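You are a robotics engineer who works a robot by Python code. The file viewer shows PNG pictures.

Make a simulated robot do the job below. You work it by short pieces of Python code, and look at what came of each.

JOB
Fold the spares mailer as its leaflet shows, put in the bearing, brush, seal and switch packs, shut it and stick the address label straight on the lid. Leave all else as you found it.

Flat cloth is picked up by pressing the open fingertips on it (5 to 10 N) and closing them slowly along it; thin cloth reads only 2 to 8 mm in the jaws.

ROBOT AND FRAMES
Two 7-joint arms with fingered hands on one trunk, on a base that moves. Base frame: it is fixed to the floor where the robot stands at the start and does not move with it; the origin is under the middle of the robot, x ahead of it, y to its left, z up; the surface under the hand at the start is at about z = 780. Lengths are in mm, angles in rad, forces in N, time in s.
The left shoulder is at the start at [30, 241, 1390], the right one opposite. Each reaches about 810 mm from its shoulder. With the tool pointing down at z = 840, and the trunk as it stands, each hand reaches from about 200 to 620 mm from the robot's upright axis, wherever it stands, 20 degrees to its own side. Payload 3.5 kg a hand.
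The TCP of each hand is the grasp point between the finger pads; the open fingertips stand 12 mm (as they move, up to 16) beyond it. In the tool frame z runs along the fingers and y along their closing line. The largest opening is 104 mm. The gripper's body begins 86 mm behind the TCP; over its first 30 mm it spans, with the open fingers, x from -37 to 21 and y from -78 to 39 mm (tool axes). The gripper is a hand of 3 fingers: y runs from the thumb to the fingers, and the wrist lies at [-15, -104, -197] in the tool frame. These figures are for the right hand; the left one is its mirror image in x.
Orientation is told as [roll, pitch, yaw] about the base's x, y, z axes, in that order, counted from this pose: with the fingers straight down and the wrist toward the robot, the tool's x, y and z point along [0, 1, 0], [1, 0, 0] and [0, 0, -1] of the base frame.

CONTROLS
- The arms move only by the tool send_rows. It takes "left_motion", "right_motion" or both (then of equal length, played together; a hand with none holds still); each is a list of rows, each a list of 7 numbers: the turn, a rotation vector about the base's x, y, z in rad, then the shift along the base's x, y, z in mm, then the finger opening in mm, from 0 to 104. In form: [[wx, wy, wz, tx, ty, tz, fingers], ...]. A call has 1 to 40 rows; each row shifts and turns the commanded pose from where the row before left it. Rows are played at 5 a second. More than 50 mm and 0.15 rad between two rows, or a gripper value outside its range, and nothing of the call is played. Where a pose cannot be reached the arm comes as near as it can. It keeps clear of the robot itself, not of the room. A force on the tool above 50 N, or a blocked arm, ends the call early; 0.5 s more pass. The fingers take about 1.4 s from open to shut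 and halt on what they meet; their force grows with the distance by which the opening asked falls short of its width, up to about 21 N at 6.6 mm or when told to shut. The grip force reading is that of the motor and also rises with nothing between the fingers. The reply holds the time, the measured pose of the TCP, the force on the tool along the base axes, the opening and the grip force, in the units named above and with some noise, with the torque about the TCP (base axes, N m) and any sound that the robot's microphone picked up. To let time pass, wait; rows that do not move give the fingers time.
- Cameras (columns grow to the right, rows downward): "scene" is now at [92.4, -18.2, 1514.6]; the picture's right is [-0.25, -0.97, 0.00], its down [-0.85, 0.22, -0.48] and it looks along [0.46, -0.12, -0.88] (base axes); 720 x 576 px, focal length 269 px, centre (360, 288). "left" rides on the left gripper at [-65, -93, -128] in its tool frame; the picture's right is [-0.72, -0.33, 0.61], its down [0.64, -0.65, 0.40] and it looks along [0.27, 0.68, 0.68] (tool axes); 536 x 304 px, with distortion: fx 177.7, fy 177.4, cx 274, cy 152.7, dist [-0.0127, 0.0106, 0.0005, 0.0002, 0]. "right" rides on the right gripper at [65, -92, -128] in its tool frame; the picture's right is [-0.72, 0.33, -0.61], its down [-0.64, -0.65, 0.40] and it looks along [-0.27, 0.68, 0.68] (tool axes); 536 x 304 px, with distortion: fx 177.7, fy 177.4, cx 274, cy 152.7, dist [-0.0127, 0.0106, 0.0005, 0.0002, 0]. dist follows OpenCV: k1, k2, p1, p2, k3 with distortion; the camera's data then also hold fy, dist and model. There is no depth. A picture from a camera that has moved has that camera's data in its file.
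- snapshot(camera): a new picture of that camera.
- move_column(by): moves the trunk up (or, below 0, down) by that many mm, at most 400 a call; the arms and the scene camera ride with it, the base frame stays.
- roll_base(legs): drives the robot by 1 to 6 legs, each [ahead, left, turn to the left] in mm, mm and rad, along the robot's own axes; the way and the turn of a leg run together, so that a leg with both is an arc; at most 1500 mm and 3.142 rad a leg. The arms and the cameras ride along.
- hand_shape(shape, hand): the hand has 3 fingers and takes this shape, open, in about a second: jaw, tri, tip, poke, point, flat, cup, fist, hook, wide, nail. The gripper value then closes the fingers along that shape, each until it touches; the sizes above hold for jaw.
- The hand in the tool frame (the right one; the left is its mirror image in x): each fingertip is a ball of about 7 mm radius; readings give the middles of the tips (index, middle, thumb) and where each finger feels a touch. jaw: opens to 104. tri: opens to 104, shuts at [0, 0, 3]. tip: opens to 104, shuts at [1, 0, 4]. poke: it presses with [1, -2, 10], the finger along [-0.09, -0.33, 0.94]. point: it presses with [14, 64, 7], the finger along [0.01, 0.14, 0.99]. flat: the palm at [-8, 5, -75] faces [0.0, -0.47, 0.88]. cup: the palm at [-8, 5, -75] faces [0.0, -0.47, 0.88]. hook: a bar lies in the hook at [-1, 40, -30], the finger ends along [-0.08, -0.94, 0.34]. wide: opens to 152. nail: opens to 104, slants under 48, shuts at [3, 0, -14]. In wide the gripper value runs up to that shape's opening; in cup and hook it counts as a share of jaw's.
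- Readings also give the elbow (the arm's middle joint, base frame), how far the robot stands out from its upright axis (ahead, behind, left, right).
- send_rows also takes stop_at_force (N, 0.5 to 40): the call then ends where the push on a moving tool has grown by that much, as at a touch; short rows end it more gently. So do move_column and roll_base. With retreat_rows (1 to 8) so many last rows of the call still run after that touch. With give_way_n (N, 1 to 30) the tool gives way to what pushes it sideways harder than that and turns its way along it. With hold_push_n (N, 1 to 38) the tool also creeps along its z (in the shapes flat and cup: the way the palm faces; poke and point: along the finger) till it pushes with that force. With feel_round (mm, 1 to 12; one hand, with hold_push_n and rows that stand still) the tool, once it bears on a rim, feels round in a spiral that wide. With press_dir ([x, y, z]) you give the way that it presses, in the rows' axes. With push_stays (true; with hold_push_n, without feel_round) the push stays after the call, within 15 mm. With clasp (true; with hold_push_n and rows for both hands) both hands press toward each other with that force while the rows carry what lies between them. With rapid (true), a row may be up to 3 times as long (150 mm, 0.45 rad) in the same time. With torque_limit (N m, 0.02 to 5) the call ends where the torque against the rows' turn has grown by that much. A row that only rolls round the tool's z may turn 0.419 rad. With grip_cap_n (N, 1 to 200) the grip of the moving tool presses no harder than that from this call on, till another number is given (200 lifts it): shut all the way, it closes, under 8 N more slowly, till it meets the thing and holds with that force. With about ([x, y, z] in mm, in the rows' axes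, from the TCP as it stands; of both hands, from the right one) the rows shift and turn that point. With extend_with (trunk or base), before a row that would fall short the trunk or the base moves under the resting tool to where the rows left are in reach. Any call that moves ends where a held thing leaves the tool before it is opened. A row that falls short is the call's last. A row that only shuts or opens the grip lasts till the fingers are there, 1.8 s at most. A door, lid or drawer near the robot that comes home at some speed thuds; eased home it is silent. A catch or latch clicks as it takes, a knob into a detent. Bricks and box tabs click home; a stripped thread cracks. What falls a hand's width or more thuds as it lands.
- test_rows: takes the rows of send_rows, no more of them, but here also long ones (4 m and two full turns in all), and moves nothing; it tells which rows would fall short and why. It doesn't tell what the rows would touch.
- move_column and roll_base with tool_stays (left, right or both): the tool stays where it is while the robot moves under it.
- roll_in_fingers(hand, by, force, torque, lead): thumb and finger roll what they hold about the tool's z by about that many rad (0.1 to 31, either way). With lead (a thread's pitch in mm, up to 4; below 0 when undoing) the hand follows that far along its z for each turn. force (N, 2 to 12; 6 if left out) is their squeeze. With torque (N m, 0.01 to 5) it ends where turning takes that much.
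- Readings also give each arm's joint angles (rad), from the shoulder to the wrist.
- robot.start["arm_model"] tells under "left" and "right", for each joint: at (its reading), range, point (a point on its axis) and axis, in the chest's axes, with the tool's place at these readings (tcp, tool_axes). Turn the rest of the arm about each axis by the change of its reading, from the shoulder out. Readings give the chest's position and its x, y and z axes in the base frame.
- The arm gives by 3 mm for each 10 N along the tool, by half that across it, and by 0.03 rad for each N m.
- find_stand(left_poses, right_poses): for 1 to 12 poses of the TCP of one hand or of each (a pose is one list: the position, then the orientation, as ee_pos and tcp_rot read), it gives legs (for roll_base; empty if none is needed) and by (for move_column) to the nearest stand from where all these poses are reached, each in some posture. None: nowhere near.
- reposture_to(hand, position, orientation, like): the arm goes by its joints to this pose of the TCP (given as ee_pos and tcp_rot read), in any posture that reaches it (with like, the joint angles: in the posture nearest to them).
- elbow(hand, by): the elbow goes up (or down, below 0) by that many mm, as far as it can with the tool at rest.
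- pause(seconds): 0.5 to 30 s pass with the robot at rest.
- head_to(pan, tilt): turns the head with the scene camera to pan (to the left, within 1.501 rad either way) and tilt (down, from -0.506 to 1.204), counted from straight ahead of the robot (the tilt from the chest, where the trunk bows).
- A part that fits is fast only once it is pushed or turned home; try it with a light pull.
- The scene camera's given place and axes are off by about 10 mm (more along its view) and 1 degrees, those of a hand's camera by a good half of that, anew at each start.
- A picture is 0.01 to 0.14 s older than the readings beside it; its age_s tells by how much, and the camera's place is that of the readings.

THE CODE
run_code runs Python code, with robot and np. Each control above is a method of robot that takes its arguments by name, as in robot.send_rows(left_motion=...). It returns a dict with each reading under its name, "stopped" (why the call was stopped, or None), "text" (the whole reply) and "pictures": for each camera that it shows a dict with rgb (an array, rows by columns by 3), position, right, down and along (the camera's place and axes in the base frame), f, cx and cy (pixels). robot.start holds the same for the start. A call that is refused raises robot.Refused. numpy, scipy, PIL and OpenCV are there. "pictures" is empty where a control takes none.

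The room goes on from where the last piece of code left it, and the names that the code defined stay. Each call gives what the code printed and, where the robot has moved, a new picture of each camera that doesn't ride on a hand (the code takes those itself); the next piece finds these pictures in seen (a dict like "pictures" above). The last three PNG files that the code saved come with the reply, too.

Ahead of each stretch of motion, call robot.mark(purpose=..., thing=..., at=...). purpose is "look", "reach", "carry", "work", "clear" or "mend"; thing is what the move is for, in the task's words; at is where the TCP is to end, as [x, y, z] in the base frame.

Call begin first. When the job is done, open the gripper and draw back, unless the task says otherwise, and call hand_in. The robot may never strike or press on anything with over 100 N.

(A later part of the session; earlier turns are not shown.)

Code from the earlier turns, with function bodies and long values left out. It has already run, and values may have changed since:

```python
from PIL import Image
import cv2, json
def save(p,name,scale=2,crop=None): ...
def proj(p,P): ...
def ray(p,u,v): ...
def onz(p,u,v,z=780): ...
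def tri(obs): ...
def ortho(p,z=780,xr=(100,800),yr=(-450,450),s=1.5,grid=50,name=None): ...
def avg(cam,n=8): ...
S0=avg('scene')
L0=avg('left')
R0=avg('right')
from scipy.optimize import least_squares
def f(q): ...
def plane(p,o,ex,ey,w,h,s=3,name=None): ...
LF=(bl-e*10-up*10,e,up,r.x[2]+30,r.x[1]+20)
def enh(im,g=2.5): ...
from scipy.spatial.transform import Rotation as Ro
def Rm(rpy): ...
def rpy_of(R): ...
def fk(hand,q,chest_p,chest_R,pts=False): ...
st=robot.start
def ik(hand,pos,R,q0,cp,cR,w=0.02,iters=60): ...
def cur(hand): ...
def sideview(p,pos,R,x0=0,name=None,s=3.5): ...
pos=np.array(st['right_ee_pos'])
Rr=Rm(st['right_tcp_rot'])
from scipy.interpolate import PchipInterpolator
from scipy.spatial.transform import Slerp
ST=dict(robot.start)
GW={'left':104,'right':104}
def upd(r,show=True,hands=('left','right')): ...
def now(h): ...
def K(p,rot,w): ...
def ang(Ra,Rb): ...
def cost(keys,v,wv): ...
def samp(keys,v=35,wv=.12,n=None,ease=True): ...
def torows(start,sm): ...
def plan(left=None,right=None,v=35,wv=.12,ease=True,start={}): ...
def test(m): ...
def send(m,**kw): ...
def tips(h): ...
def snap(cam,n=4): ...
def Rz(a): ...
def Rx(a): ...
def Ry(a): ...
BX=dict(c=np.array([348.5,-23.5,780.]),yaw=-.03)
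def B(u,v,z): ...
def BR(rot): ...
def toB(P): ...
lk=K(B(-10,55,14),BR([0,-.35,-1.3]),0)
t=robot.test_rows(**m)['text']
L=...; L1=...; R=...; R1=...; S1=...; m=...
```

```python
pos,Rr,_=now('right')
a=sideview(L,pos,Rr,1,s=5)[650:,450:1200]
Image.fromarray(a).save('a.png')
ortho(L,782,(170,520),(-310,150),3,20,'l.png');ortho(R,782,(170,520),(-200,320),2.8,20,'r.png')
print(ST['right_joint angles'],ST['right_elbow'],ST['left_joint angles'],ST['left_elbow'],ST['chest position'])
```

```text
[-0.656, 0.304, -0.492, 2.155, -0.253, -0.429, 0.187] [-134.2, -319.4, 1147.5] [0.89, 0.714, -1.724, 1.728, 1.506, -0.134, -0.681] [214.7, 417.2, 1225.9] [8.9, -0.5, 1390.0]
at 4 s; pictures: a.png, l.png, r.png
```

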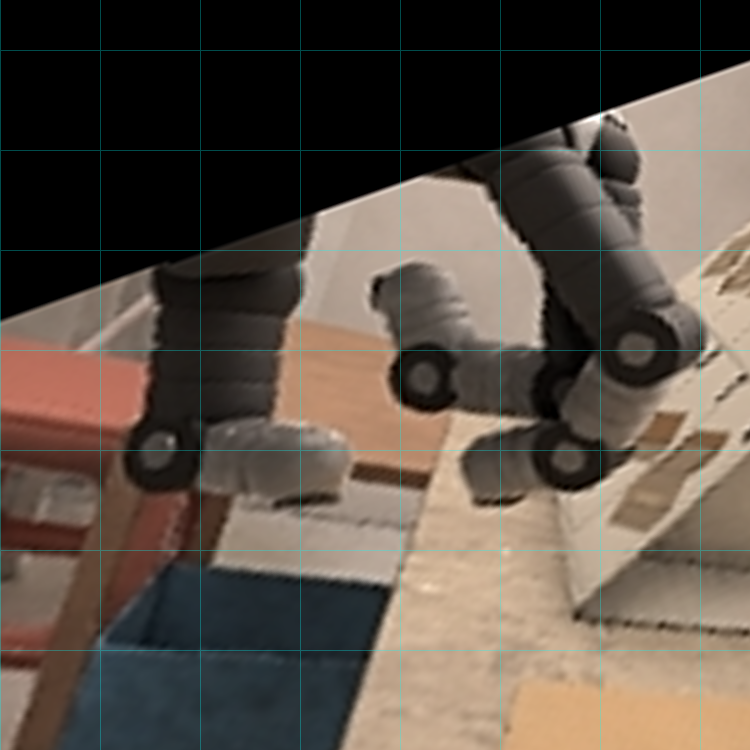

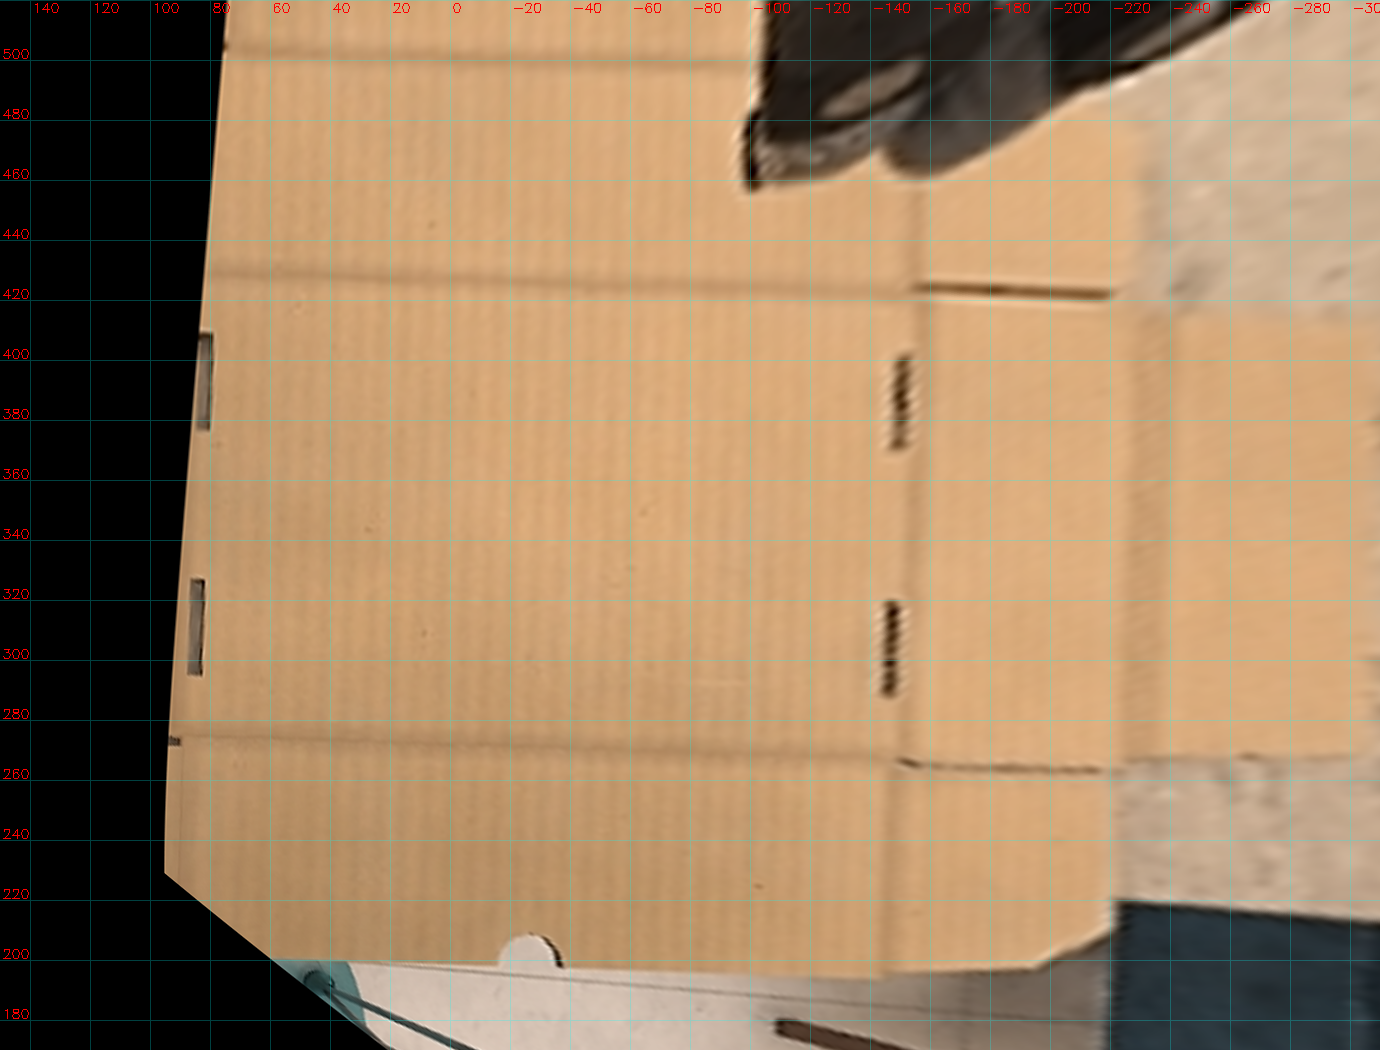

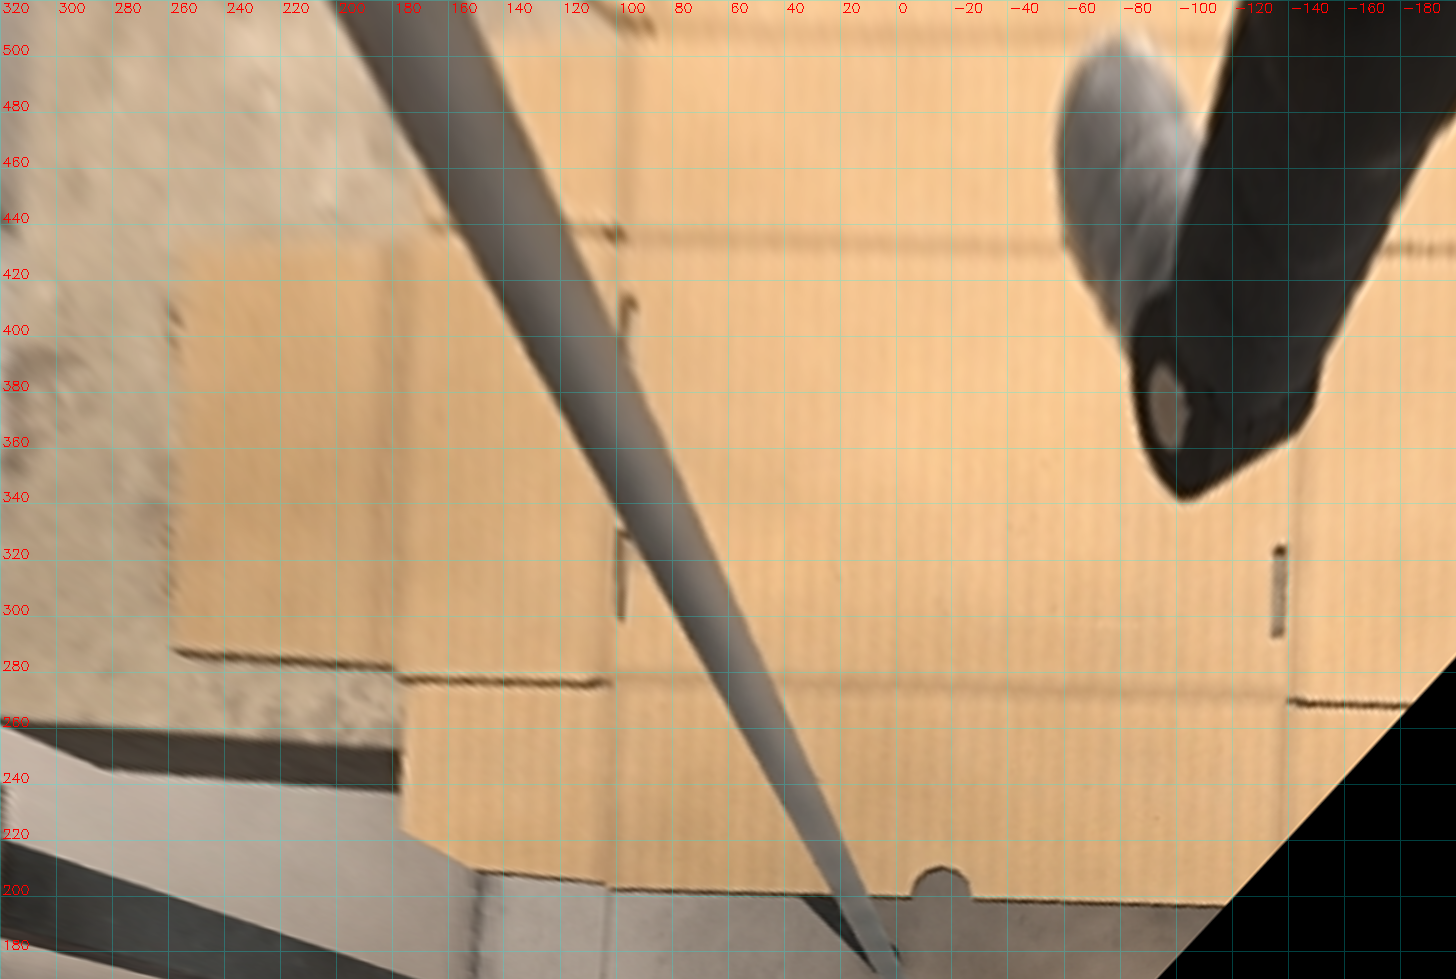

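```python
def hv(cam):
    p=snap(cam); pos,R_,_=now(cam); p['tool']=(pos,R_); p['cam']=cam; return p
L1['tool']=now('left')[:2];R1['tool']=now('right')[:2]
L0['tool']=(np.array(st['left_ee_pos']),Rm(st['left_tcp_rot']));R0['tool']=(np.array(st['right_ee_pos']),Rm(st['right_tcp_rot']))
robot.mark(purpose='reach',thing='mailer base, to hold it down',at=[340,32,794])
upd(robot.move_column(by=-110))
print(ST['chest position'],ST['chest axes'],ST['trunk travel left (down, up)'])
L2=hv('left');R2=hv('right');save(L2,'l.png',2.5);save(R2,'r.png',2.5)
```

```text
t 6.0 stopped: None
  left [340.2, 32.6, 825.0] [-0.003, -0.353, -1.328] F [-0.5, -0.3, 0.1] T [0.03, 0.04, -0.03] w 0.1 g 20.8
  right [228.9, -74.8, 819.0] [0.003, -0.352, 0.499] F [0.5, -0.3, 0.5] T [-0.01, 0.0, 0.0] w 44.7 g 0.0
[27.0, 0.1, 1281.6] [[0.9972, 0.0, -0.0752], [0.0, 1.0, 0.0001], [0.0752, -0.0001, 0.9972]] [-374.0, 380.0]
at 6 s; pictures: scene, l.png, r.png
```

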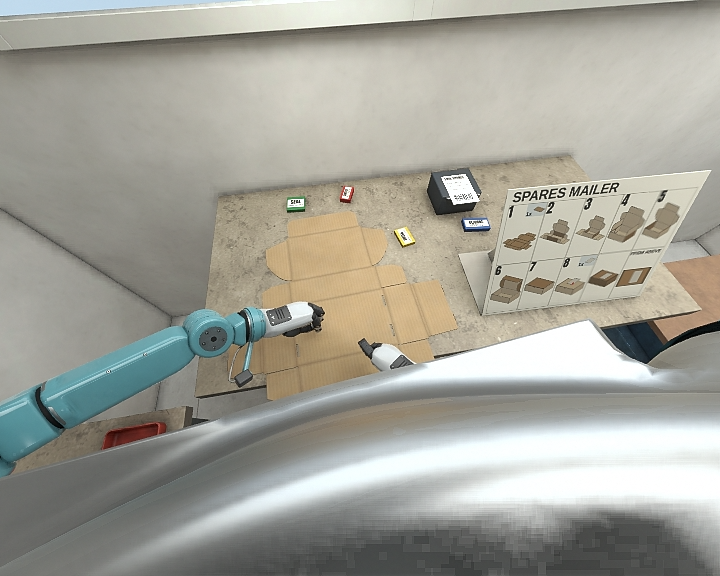

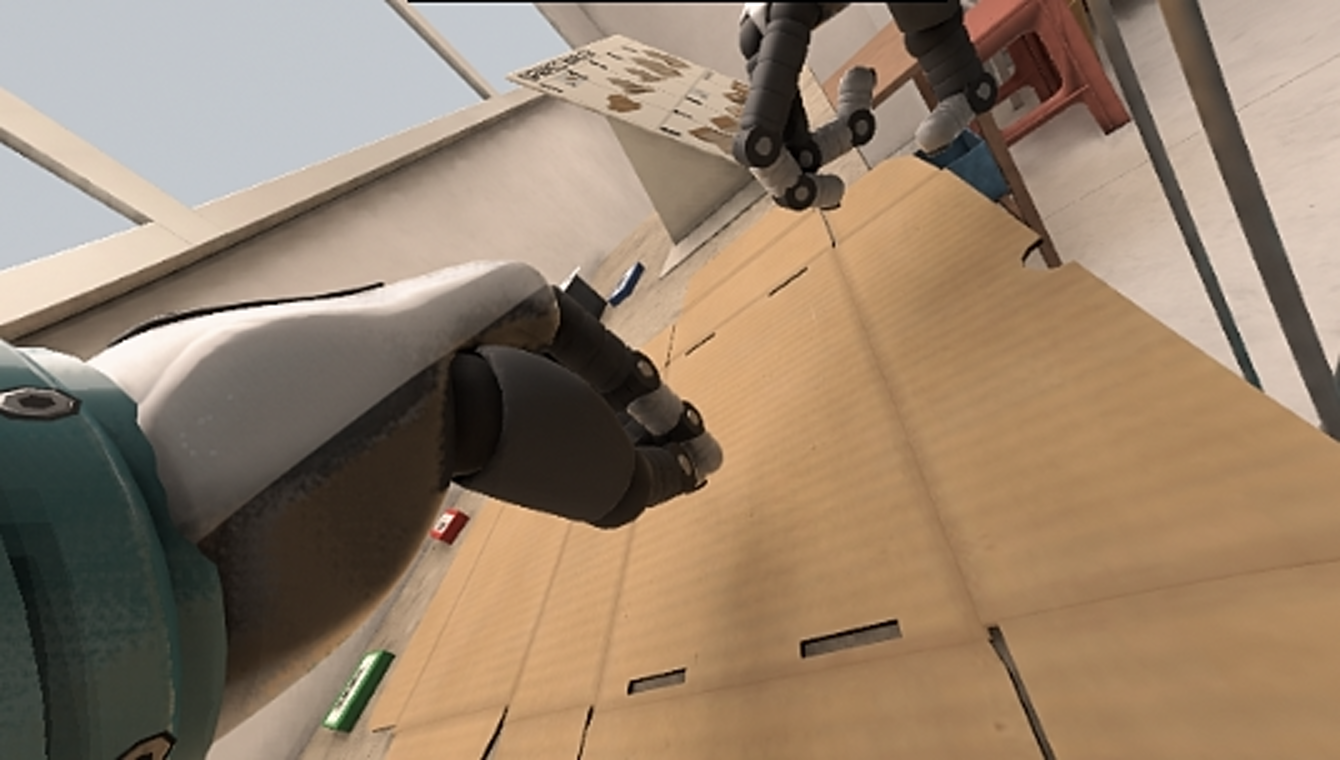

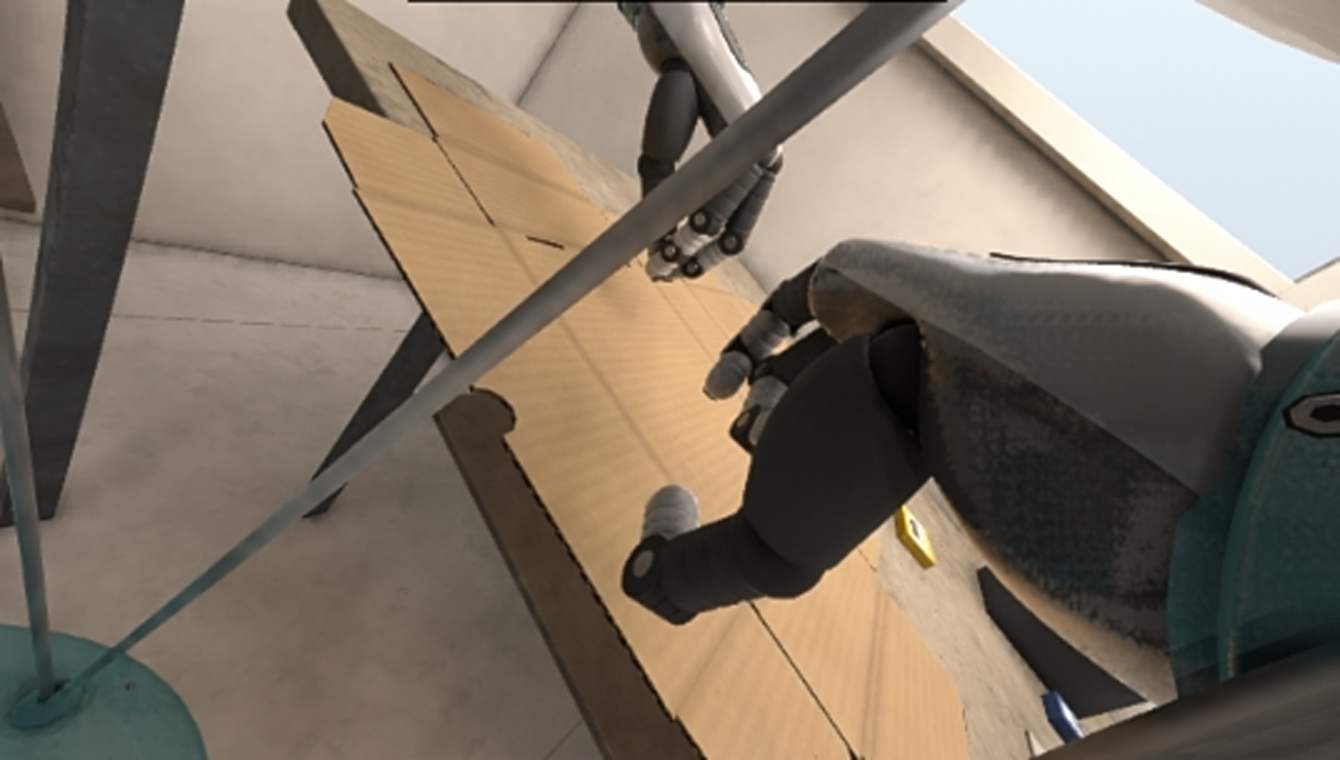

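```python
def pl(p,a,b,s=2.5):
    n=np.cross(ray(p,a[0]/s,a[1]/s),ray(p,b[0]/s,b[1]/s));n/=np.linalg.norm(n);return n,n@p['position']
def line_at(p1,p2,zs=(300,600,780,900,1100)):
    return np.array([np.r_[np.linalg.solve([p1[0][:2],p2[0][:2]],[p1[1]-p1[0][2]*z,p2[1]-p2[0][2]*z]),z] for z in zs])
r1=pl(R2,(925,0),(75,690));r2=pl(R2,(2,360),(45,690))
la=pl(L2,(1100,0),(1255,385));lb=pl(L2,(1185,0),(1335,420))
print(R2['position'],L2['position'])
for a in (r1,r2):
    for b in (la,lb): print(line_at(a,b).round())
for yaw in (.5,.8,1.0):
    Rr=Rm([0,-.55,yaw]);th=np.array([.7,-27,-15.])
    f=lambda x,z:np.array([x,-95,z])-Rr@th
    m=plan(right=[K(f(183,795),Rr,44),K(f(183,769),Rr,44),K(f(206,769),Rr,44)]);test(m)
```

```text
[ 82.8 -80.3 907.5] [246.  145.1 914.2]
[[ 193.   85.  300.]
 [ 179.   24.  600.]
 [ 170.  -12.  780.]
 [ 165.  -37.  900.]
 [ 156.  -77. 1100.]]
[[ 174.   75.  300.]
 [ 160.   14.  600.]
 [ 151.  -22.  780.]
 [ 145.  -47.  900.]
 [ 136.  -87. 1100.]]
[[ 151.  -10.  300.]
 [ 107. -138.  600.]
 [  80. -216.  780.]
 [  62. -267.  900.]
 [  33. -353. 1100.]]
[[ 156.   41.  300.]
 [ 114.  -74.  600.]
 [  88. -143.  780.]
 [  71. -189.  900.]
 [  43. -266. 1100.]]
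5 rows: every row is in reach
right fingertips at the last pose, as now bent (base frame): [[249.0, -71.0, 797.0], [213.0, -102.0, 808.0], [204.0, -96.0, 767.0]]
6 rows: every row is in reach
right fingertips at the last pose, as now bent (base frame): [[240.0, -60.0, 797.0], [215.0, -100.0, 808.0], [204.0, -97.0, 767.0]]
8 rows: every row is in reach
right fingertips at the last pose, as now bent (base frame): [[233.0, -53.0, 797.0], [216.0, -98.0, 808.0], [205.0, -97.0, 767.0]]
at 6 s; pictures: scene
```

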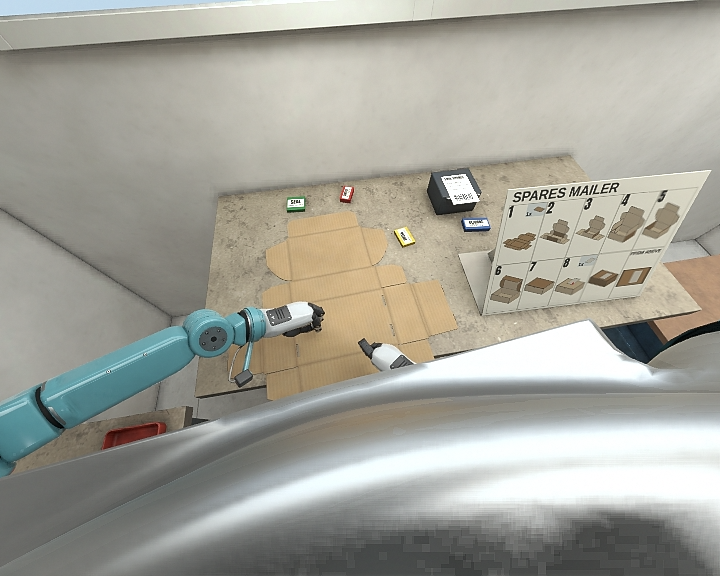

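```python
print(tri([(L1,1318/2.5,540/2.5),(R1,30/2.5,752/2.5),(R2,55/2.5,705/2.5)]))
print(R1['position'],L1['position'])
q1=pl(R1,(925,0),(95,695));q2=pl(R1,(0,470),(20,735))
ka=pl(L1,(1100,0),(1305,530));kb=pl(L1,(1185,0),(1340,440))
for a in (q1,q2):
    for b in (ka,kb): print(line_at(a,b,(200,600,900,1200)).round().tolist())
print('same cam',line_at(q1,r1,(200,600,900,1200)).round().tolist(),line_at(ka,la,(200,600,900,1200)).round().tolist(),line_at(kb,lb,(200,600,900,1200)).round().tolist())
save(R1,'r.png',6,(0,180,160,304));save(R2,'l.png',6,(0,180,160,304));save(R0,'a.png',6,(0,180,160,304))
```

```text
(array([134.6 , -11.14, 627.89]), [np.float64(25.3), np.float64(14.2), np.float64(14.9)])
[  84.   -80.1 1018. ] [ 245.4  145.  1022.2]
[[210.0, 113.0, 200.0], [187.0, 38.0, 600.0], [169.0, -18.0, 900.0], [151.0, -74.0, 1200.0]]
[[177.0, 96.0, 200.0], [161.0, 25.0, 600.0], [148.0, -29.0, 900.0], [136.0, -82.0, 1200.0]]
[[160.0, 2.0, 200.0], [112.0, -127.0, 600.0], [76.0, -224.0, 900.0], [41.0, -320.0, 1200.0]]
[[170.0, 82.0, 200.0], [121.0, -50.0, 600.0], [85.0, -149.0, 900.0], [49.0, -248.0, 1200.0]]
same cam [[426.0, 223.0, 200.0], [1877.0, 903.0, 600.0], [2964.0, 1413.0, 900.0], [4052.0, 1923.0, 1200.0]] [[-503.0, -1473.0, 200.0], [55.0, -254.0, 600.0], [474.0, 660.0, 900.0], [893.0, 1574.0, 1200.0]] [[894.0, 1468.0, 200.0], [1694.0, 2960.0, 600.0], [2294.0, 4079.0, 900.0], [2894.0, 5199.0, 1200.0]]
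at 6 s; pictures: r.png, l.png, a.png
```

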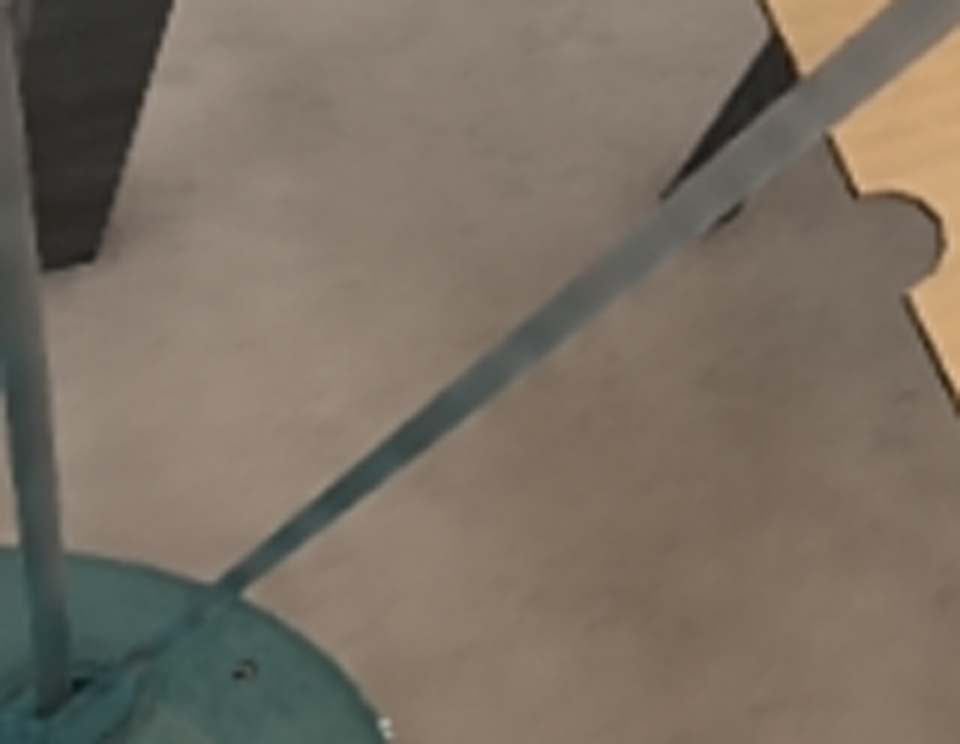

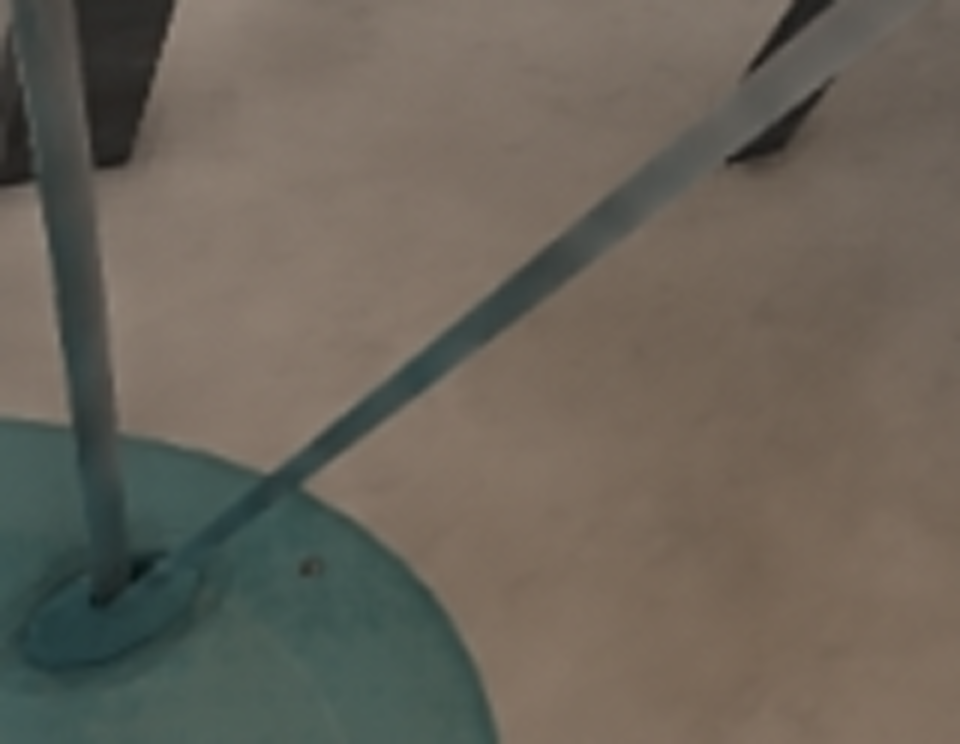

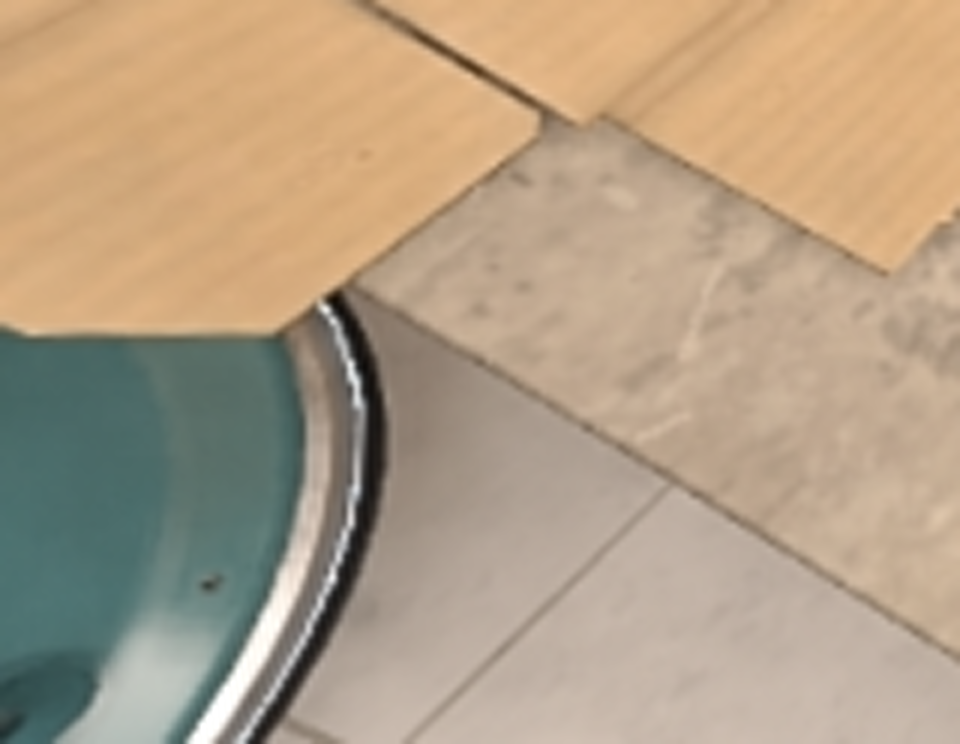

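```python
Rf=Rm([0,-.55,.6]);th=np.array([.7,-28,-14.])
fth=lambda x,z,R_=Rf,y=-100:np.array([x,y,z])-R_@th
pl_,Rl,_=now('left')
robot.mark(purpose='reach',thing='front wall of the mailer',at=[float(x) for x in fth(183,770)])
m=plan(left=[K([340,32,803],Rl,0)],right=[K(fth(183,800),Rf,44),K(fth(183,775),Rf,44)],v=20);send(m)
robot.mark(purpose='work',thing='mailer base, hold it down',at=[340,32,793])
upd(robot.send_rows(left_motion=[[0,0,0,0,0,0,0]]*6,hold_push_n=12,press_dir=[0,0,-1],push_stays=True))
print(tips('left'),tips('right'))
L=hv('left');R=hv('right');save(L,'l.png',2.5);save(R,'r.png',2.5)
```

```text
t 7.4 stopped: None
  left [340.4, 31.8, 802.4] [-0.003, -0.353, -1.329] F [-0.3, 0.0, 0.1] T [0.01, 0.01, 0.04] w 0.1 g 21.1
  right [209.8, -82.7, 778.3] [0.001, -0.551, 0.6] F [-0.4, 0.3, 0.3] T [-0.02, 0.01, 0.0] w 44.7 g 0.0
  > left joints allow a turn about the tool's z of: [4.363, 0.0]
  > right joints allow a turn about the tool's z of: [0.698, -3.491]
t 9.0 stopped: None
  left [339.4, 31.3, 794.1] [0.003, -0.355, -1.33] F [-3.9, 3.2, 12.4] T [0.01, 0.04, 0.02] w 0.1 g 21.1
  right [209.0, -83.2, 776.6] [-0.002, -0.55, 0.601] F [0.4, -0.1, 0.9] T [0.0, -0.01, 0.0] w 44.7 g 0.1
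  > left_mean force: [-1.87, 2.62, 8.32]
  > right_mean force: [0.27, -0.16, 0.09]
  > left joints allow a turn about the tool's z of: [4.189, 0.0]
[[333.07  29.45 791.31]
 [351.    28.96 791.74]
 [341.02  31.43 792.82]] [[ 223.34  -71.76  804.35]
 [ 190.65 -107.06  815.84]
 [ 181.96 -100.49  773.82]]
at 9 s; pictures: scene, l.png, r.png
```

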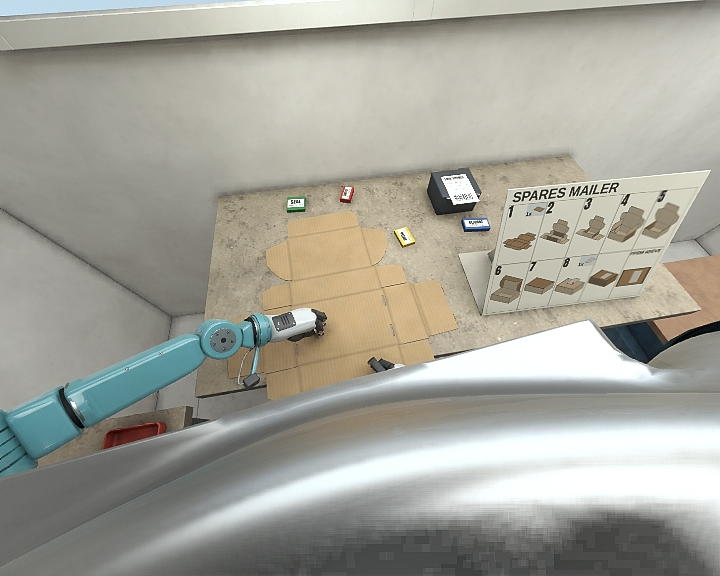

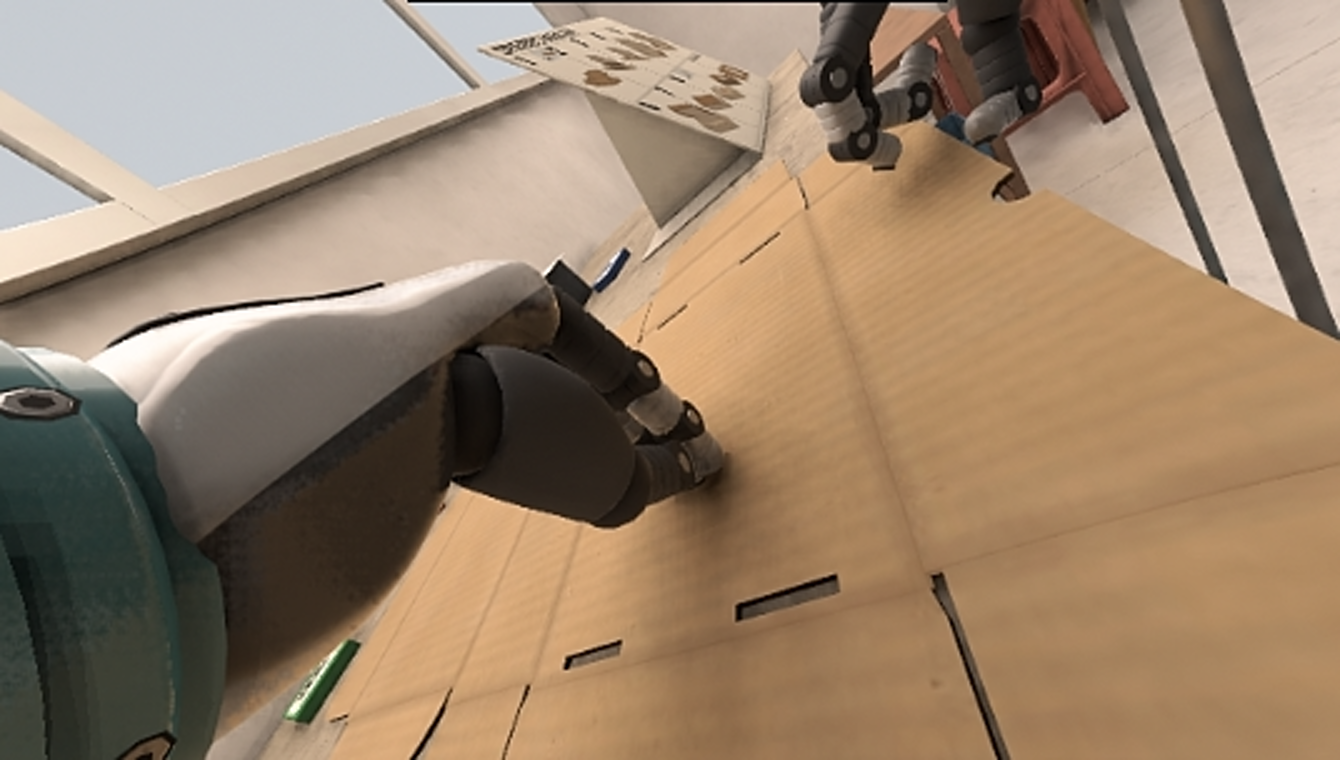

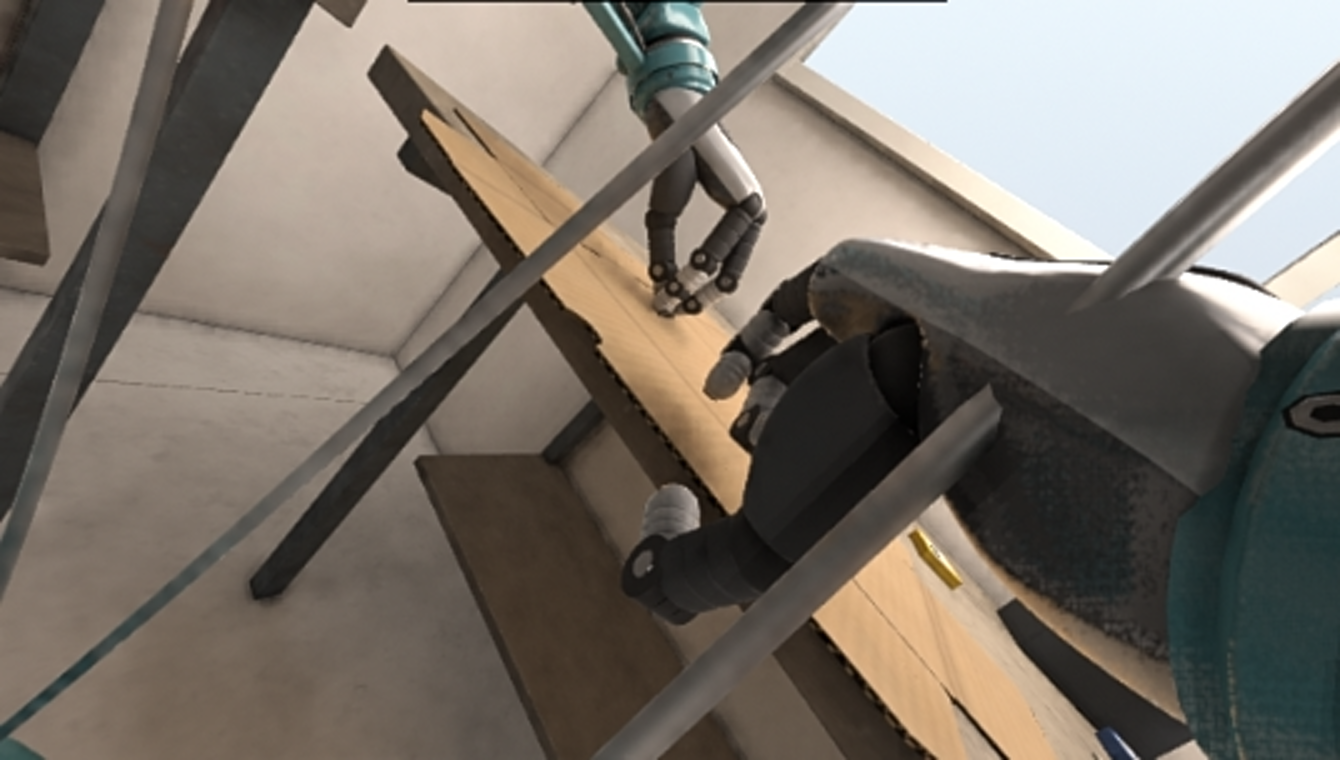

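```python
BX['c'][2]=781.0
def fw(thd,r=62,off=9.5,v=-72):
    t=np.radians(thd);return B(-76.5-r*np.cos(t)-off*np.sin(t),v,1.5+r*np.sin(t)-off*np.cos(t))
keys=[K(fth(190,768),Rf,44),K(fth(204,768),Rf,44)]
for a in (0,20,40,60,80,100,115):
    R_=Rm([0,-.55+.5*a/115,.6-.2*a/115]);keys.append(K(fw(a)-R_@th,R_,44))
robot.mark(purpose='work',thing='front wall of the mailer',at=[float(x) for x in keys[-1][0]])
m=plan(right=keys,v=12);m['right_motion']+=[[0,0,0,0,0,0,44]]*3;test(m)
send(m);print(toB(tips('right')))
L=hv('left');R=hv('right');save(L,'l.png',2.5);save(R,'r.png',2.5);La,Ra=L,R
```

```text
17 rows: every row is in reach
right fingertips at the last pose, as now bent (base frame): [[341.0, -71.0, 846.0], [312.0, -94.0, 878.0], [286.0, -94.0, 844.0]]
t 12.6 stopped: None
  left [342.3, 30.6, 792.8] [0.009, -0.357, -1.328] F [2.5, 1.6, 11.5] T [-0.03, -0.05, 0.0] w 0.1 g 20.6
  right [313.3, -81.8, 831.1] [0.004, -0.049, 0.396] F [-3.7, -0.5, 0.2] T [-0.01, -0.07, -0.07] w 44.7 g 0.1
  > left_mean force: [2.24, 0.99, 11.35]
  > right_mean force: [-3.67, -0.75, 0.42]
  > right_touch: [-, -, [-0.1, -24.2, -15.5]]
  > right joints allow a turn about the tool's z of: [0.349, -4.887]
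[[ -7.2  -46.06  65.66]
 [-35.18 -70.65  98.21]
 [-60.66 -70.65  63.08]]
at 13 s; pictures: scene, l.png, r.png
```

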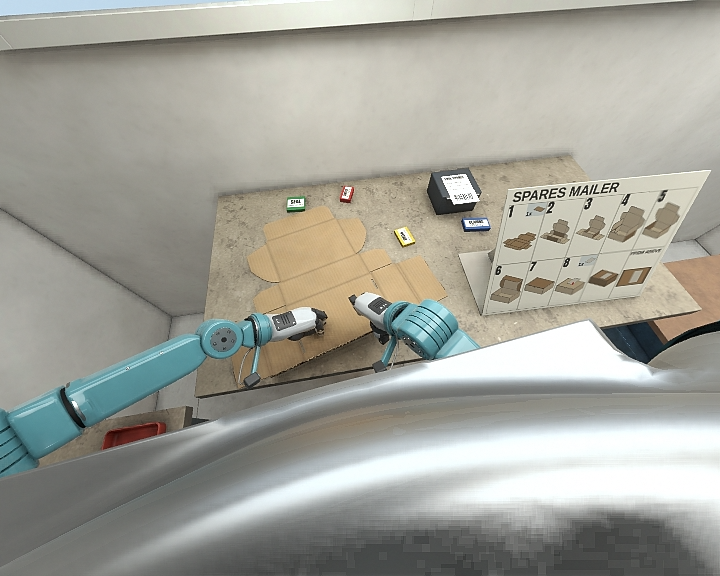

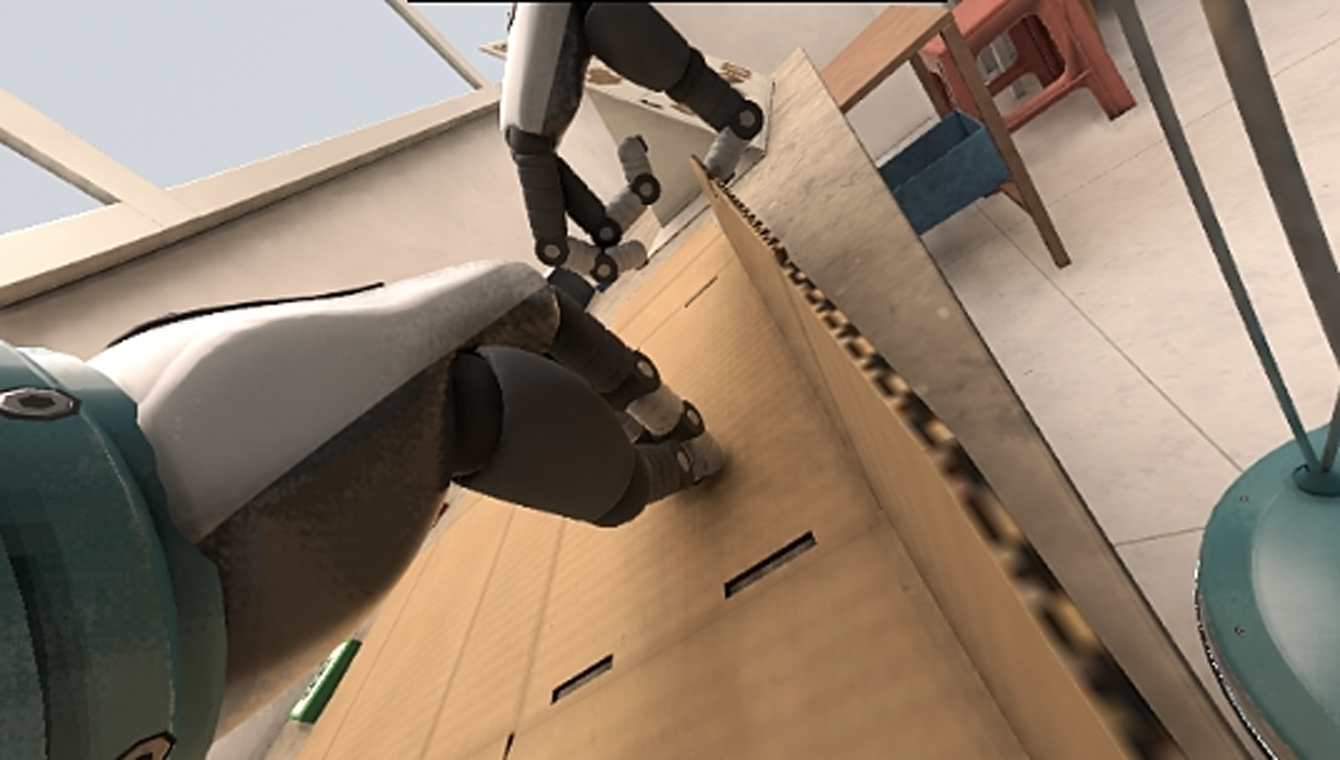

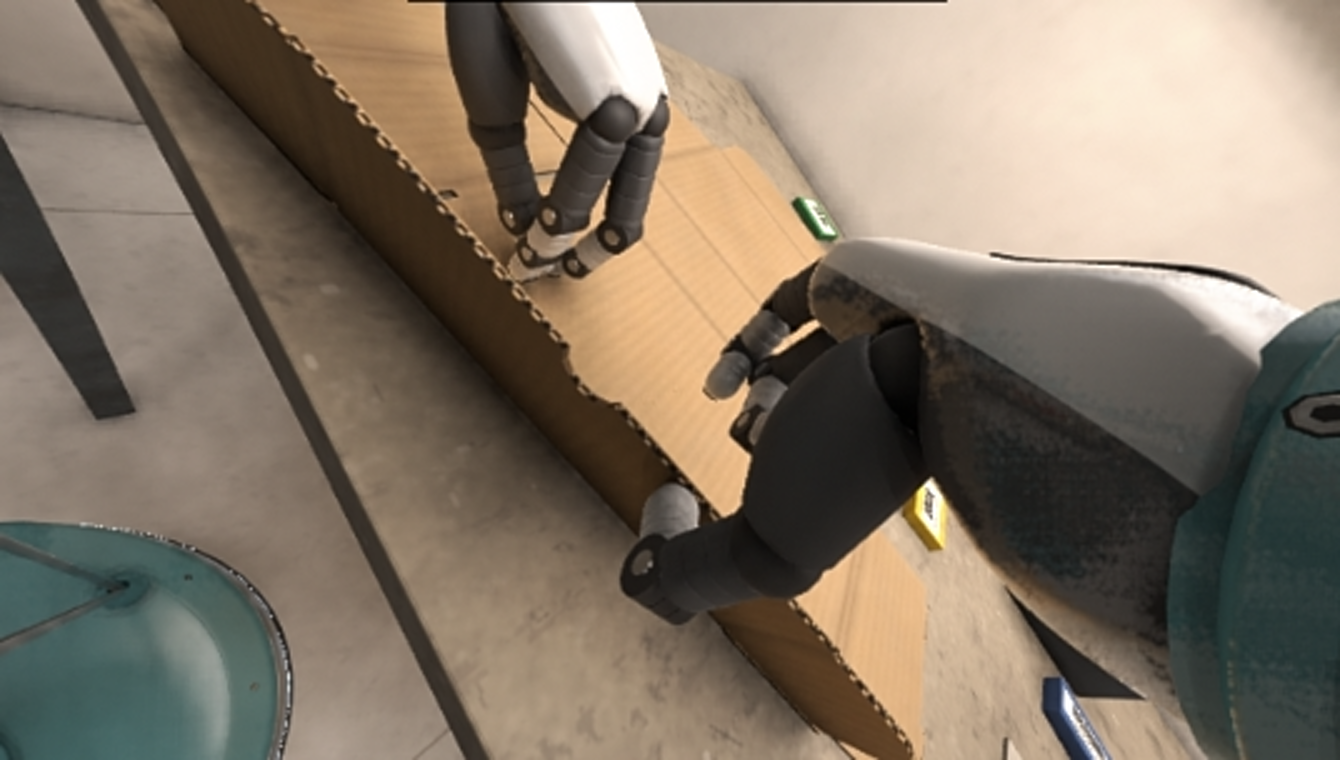

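```python
from scipy.ndimage import map_coordinates, gaussian_filter
CAL={'left':np.zeros(6),'right':np.zeros(6),'scene':np.zeros(6)}
def cal(p,cam,c=None):
    c=CAL[cam] if c is None else c
    M=np.array([p['right'],p['down'],p['along']]).T
    U,_,Vt=np.linalg.svd(M);M=U@Vt
    q=dict(p);q['position']=p['position']+M@c[:3];M2=M@Ro.from_rotvec(c[3:]/1000).as_matrix()
    q['right'],q['down'],q['along']=M2.T;return q
D0=dict(a=76.5,b=118.5,hf=73.5,hb=73.5,bw=116.5,ear=189,so=193,si=199.5,se=270,ui=72,lid=302,bl=110.5,df=177,tk=368,bt=107,sv=114.5,su=41,sl=16,sw=2.5,cx=348.5,cy=-23.5,yaw=-30)
DN=list(D0)
def segs(D):
    g=type('g',(),D);o=[]
    for s in (1,-1):
        E=lambda p,q,n,k='e':o.append(((p[0],p[1]*s),(q[0],q[1]*s),(n[0],n[1]*s),k))
        E((-20,g.se),(20,g.se),(0,1));E((-g.ui-1,205),(-g.ui+.5,262),(-1,0));E((g.ui+1,205),(g.ui-.5,262),(1,0))
        E((-g.a-g.hf,20),(-g.a-g.hf,110),(-1,0));E((-125,g.ear),(-88,g.ear),(0,1));E((88,g.ear),(125,g.ear),(0,1))
        E((228,g.df),(262,g.df),(0,1));E((g.tk,3),(g.tk,85),(1,0));E((308,g.bt),(345,g.bt),(0,1))
        for t in (1,-1):
            E((t*g.su-12,g.sv-g.sw),(t*g.su+12,g.sv-g.sw),(0,1));E((t*g.su-12,g.sv+g.sw),(t*g.su+12,g.sv+g.sw),(0,-1))
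            E((t*g.a,5),(t*g.a,105),(1,0),'c');E((t*90,g.bw),(t*140,g.bw),(0,1),'c')
        E((g.a+g.hb,5),(g.a+g.hb,100),(1,0),'c');E((g.lid,5),(g.lid,100),(1,0),'c');E((165,g.bl),(290,g.bl),(0,1),'c');E((-15,g.b),(15,g.b),(0,1),'c')
    P=[];N=[];Kd=[]
    for p,q,n,k in o:
        for f in np.linspace(0,1,6): P.append(np.array(p)*(1-f)+np.array(q)*f);N.append(n);Kd.append(k)
    R2_=Rz(g.yaw/1000)
    P=np.c_[np.array(P),np.zeros(len(P))]@R2_.T+[g.cx,g.cy,784];N=np.c_[np.array(N),np.zeros(len(N))]@R2_.T
    return P,N,np.array(Kd)
views=[(L0,'left'),(L1,'left'),(L2,'left'),(R0,'right'),(R1,'right'),(R2,'right'),(S1,'scene')]
def unpack(x): return dict(zip(DN,x[:len(DN)])),{c:x[len(DN)+6*i:len(DN)+6*i+6] for i,c in enumerate(('left','right','scene'))}
def detect(x,rad):
    D,C=unpack(x);P,N,Kd=segs(D);obs=[]
    for vi,(p,c) in enumerate(views):
        q=cal(p,c,C[c]);im=p['rgb'].astype(float);card=im[...,0]-im[...,2];lum=im.sum(-1)/3
        uv=proj(q,P);T=np.cross(N,[0,0,1]);tv=proj(q,P+T)-uv;nv=np.c_[tv[:,1],-tv[:,0]];nv/=np.linalg.norm(nv,axis=1)[:,None]+1e-9
        dn=((proj(q,P+N)-uv)*nv).sum(1);nv*=np.sign(dn)[:,None];dn=np.abs(dn);tv/=np.linalg.norm(tv,axis=1)[:,None]+1e-9
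        for i in range(len(P)):
            if not(6<uv[i,0]<im.shape[1]-6 and 6<uv[i,1]<im.shape[0]-6) or dn[i]<.12: continue
            w=max(1.5,rad*dn[i]);s=np.arange(-w-1.5,w+1.5,.25)
            def prof(ch): return np.mean([map_coordinates(ch,(uv[i]+s[:,None]*nv[i]+k*tv[i]-.5).T[::-1],order=1) for k in(-1.5,0,1.5)],0)
            pc=prof(card);pl2=prof(lum)
            if pc[0]<55 and Kd[i]=='c' or pc.max()<55: continue
            if Kd[i]=='e':
                gr=-np.gradient(gaussian_filter(pc,2));j=6+np.argmax(gr[6:-6]);
                if gr[j]<1.5 or j in(6,len(s)-7): continue
            else:
                if pc.min()<45: continue
                gr=np.gradient(np.gradient(gaussian_filter(pl2,3)));j=6+np.argmax(gr[6:-6])
                if gr[j]<.08 or j in(6,len(s)-7): continue
            obs.append((vi,i,*(uv[i]+s[j]*nv[i]),*nv[i]))
    return np.array(obs)
x0=np.r_[[D0[k] for k in DN],np.zeros(18)];sig=np.r_[np.full(len(DN),5.),[3,3,4,7,7,7]*2,[6,6,10,12,12,12]];sig[len(DN)-3:len(DN)]=20
def res(x,obs):
    D,C=unpack(x);P,N,Kd=segs(D);r=[]
    for vi,(p,c) in enumerate(views):
        o=obs[obs[:,0]==vi];r.append(((proj(cal(p,c,C[c]),P[o[:,1].astype(int)])-o[:,2:4])*o[:,4:6]).sum(1)/.5)
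    return np.r_[np.concatenate(r),(x-x0)/sig]
x=x0.copy()
for rad in (10,8,5,3,2,2):
    obs=detect(x,rad);f=least_squares(res,x,args=(obs,),loss='cauchy',f_scale=2 if rad>4 else 1.2);x=f.x
    print(rad,len(obs),np.median(np.abs(f.fun[:len(obs)]))*.5)
DD,C=unpack(x);print({k:round(v,1) for k,v in DD.items()},C)
CAL.update(C)
ims=[ortho(cal(p,c),784,(170,740),(-320,280),1.2,0) for p,c in views]
P,N,Kd=segs(DD)
for im in ims:
    for p in P: cv2.circle(im,(int((280-p[1])*1.2),int((740-p[0])*1.2)),1,(255,0,0),-1)
Image.fromarray(np.vstack([np.hstack([ims[0],ims[1]]),np.hstack([ims[3],ims[4]])])).save('a.png');Image.fromarray(np.hstack([ims[2],ims[6]])).save('l.png')
```

```text
10 858 0.16816159913999473
8 971 0.1683419474980497
5 973 0.17301372786033903
3 976 0.2112058194064501
2 977 0.23060894050087283
2 977 0.23477598675750602
{'a': np.float64(76.3), 'b': np.float64(120.8), 'hf': np.float64(73.4), 'hb': np.float64(72.7), 'bw': np.float64(117.5), 'ear': np.float64(190.0), 'so': np.float64(193.0), 'si': np.float64(199.5), 'se': np.float64(271.7), 'ui': np.float64(71.9), 'lid': np.float64(298.6), 'bl': np.float64(109.4), 'df': np.float64(173.1), 'tk': np.float64(365.8), 'bt': np.float64(105.1), 'sv': np.float64(114.5), 'su': np.float64(41.0), 'sl': np.float64(16.0), 'sw': np.float64(2.7), 'cx': np.float64(346.2), 'cy': np.float64(-26.8), 'yaw': np.float64(-40.8)} {'left': array([-1.63,  2.17, -2.78,  2.65, 10.33,  1.7 ]), 'right': array([ 0.34,  4.38,  0.52, -6.49,  0.9 ,  9.27]), 'scene': array([ 20.4 ,  24.64,   7.12,  23.74, -15.16,   4.7 ])}
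at 13 s; pictures: a.png, l.png
```

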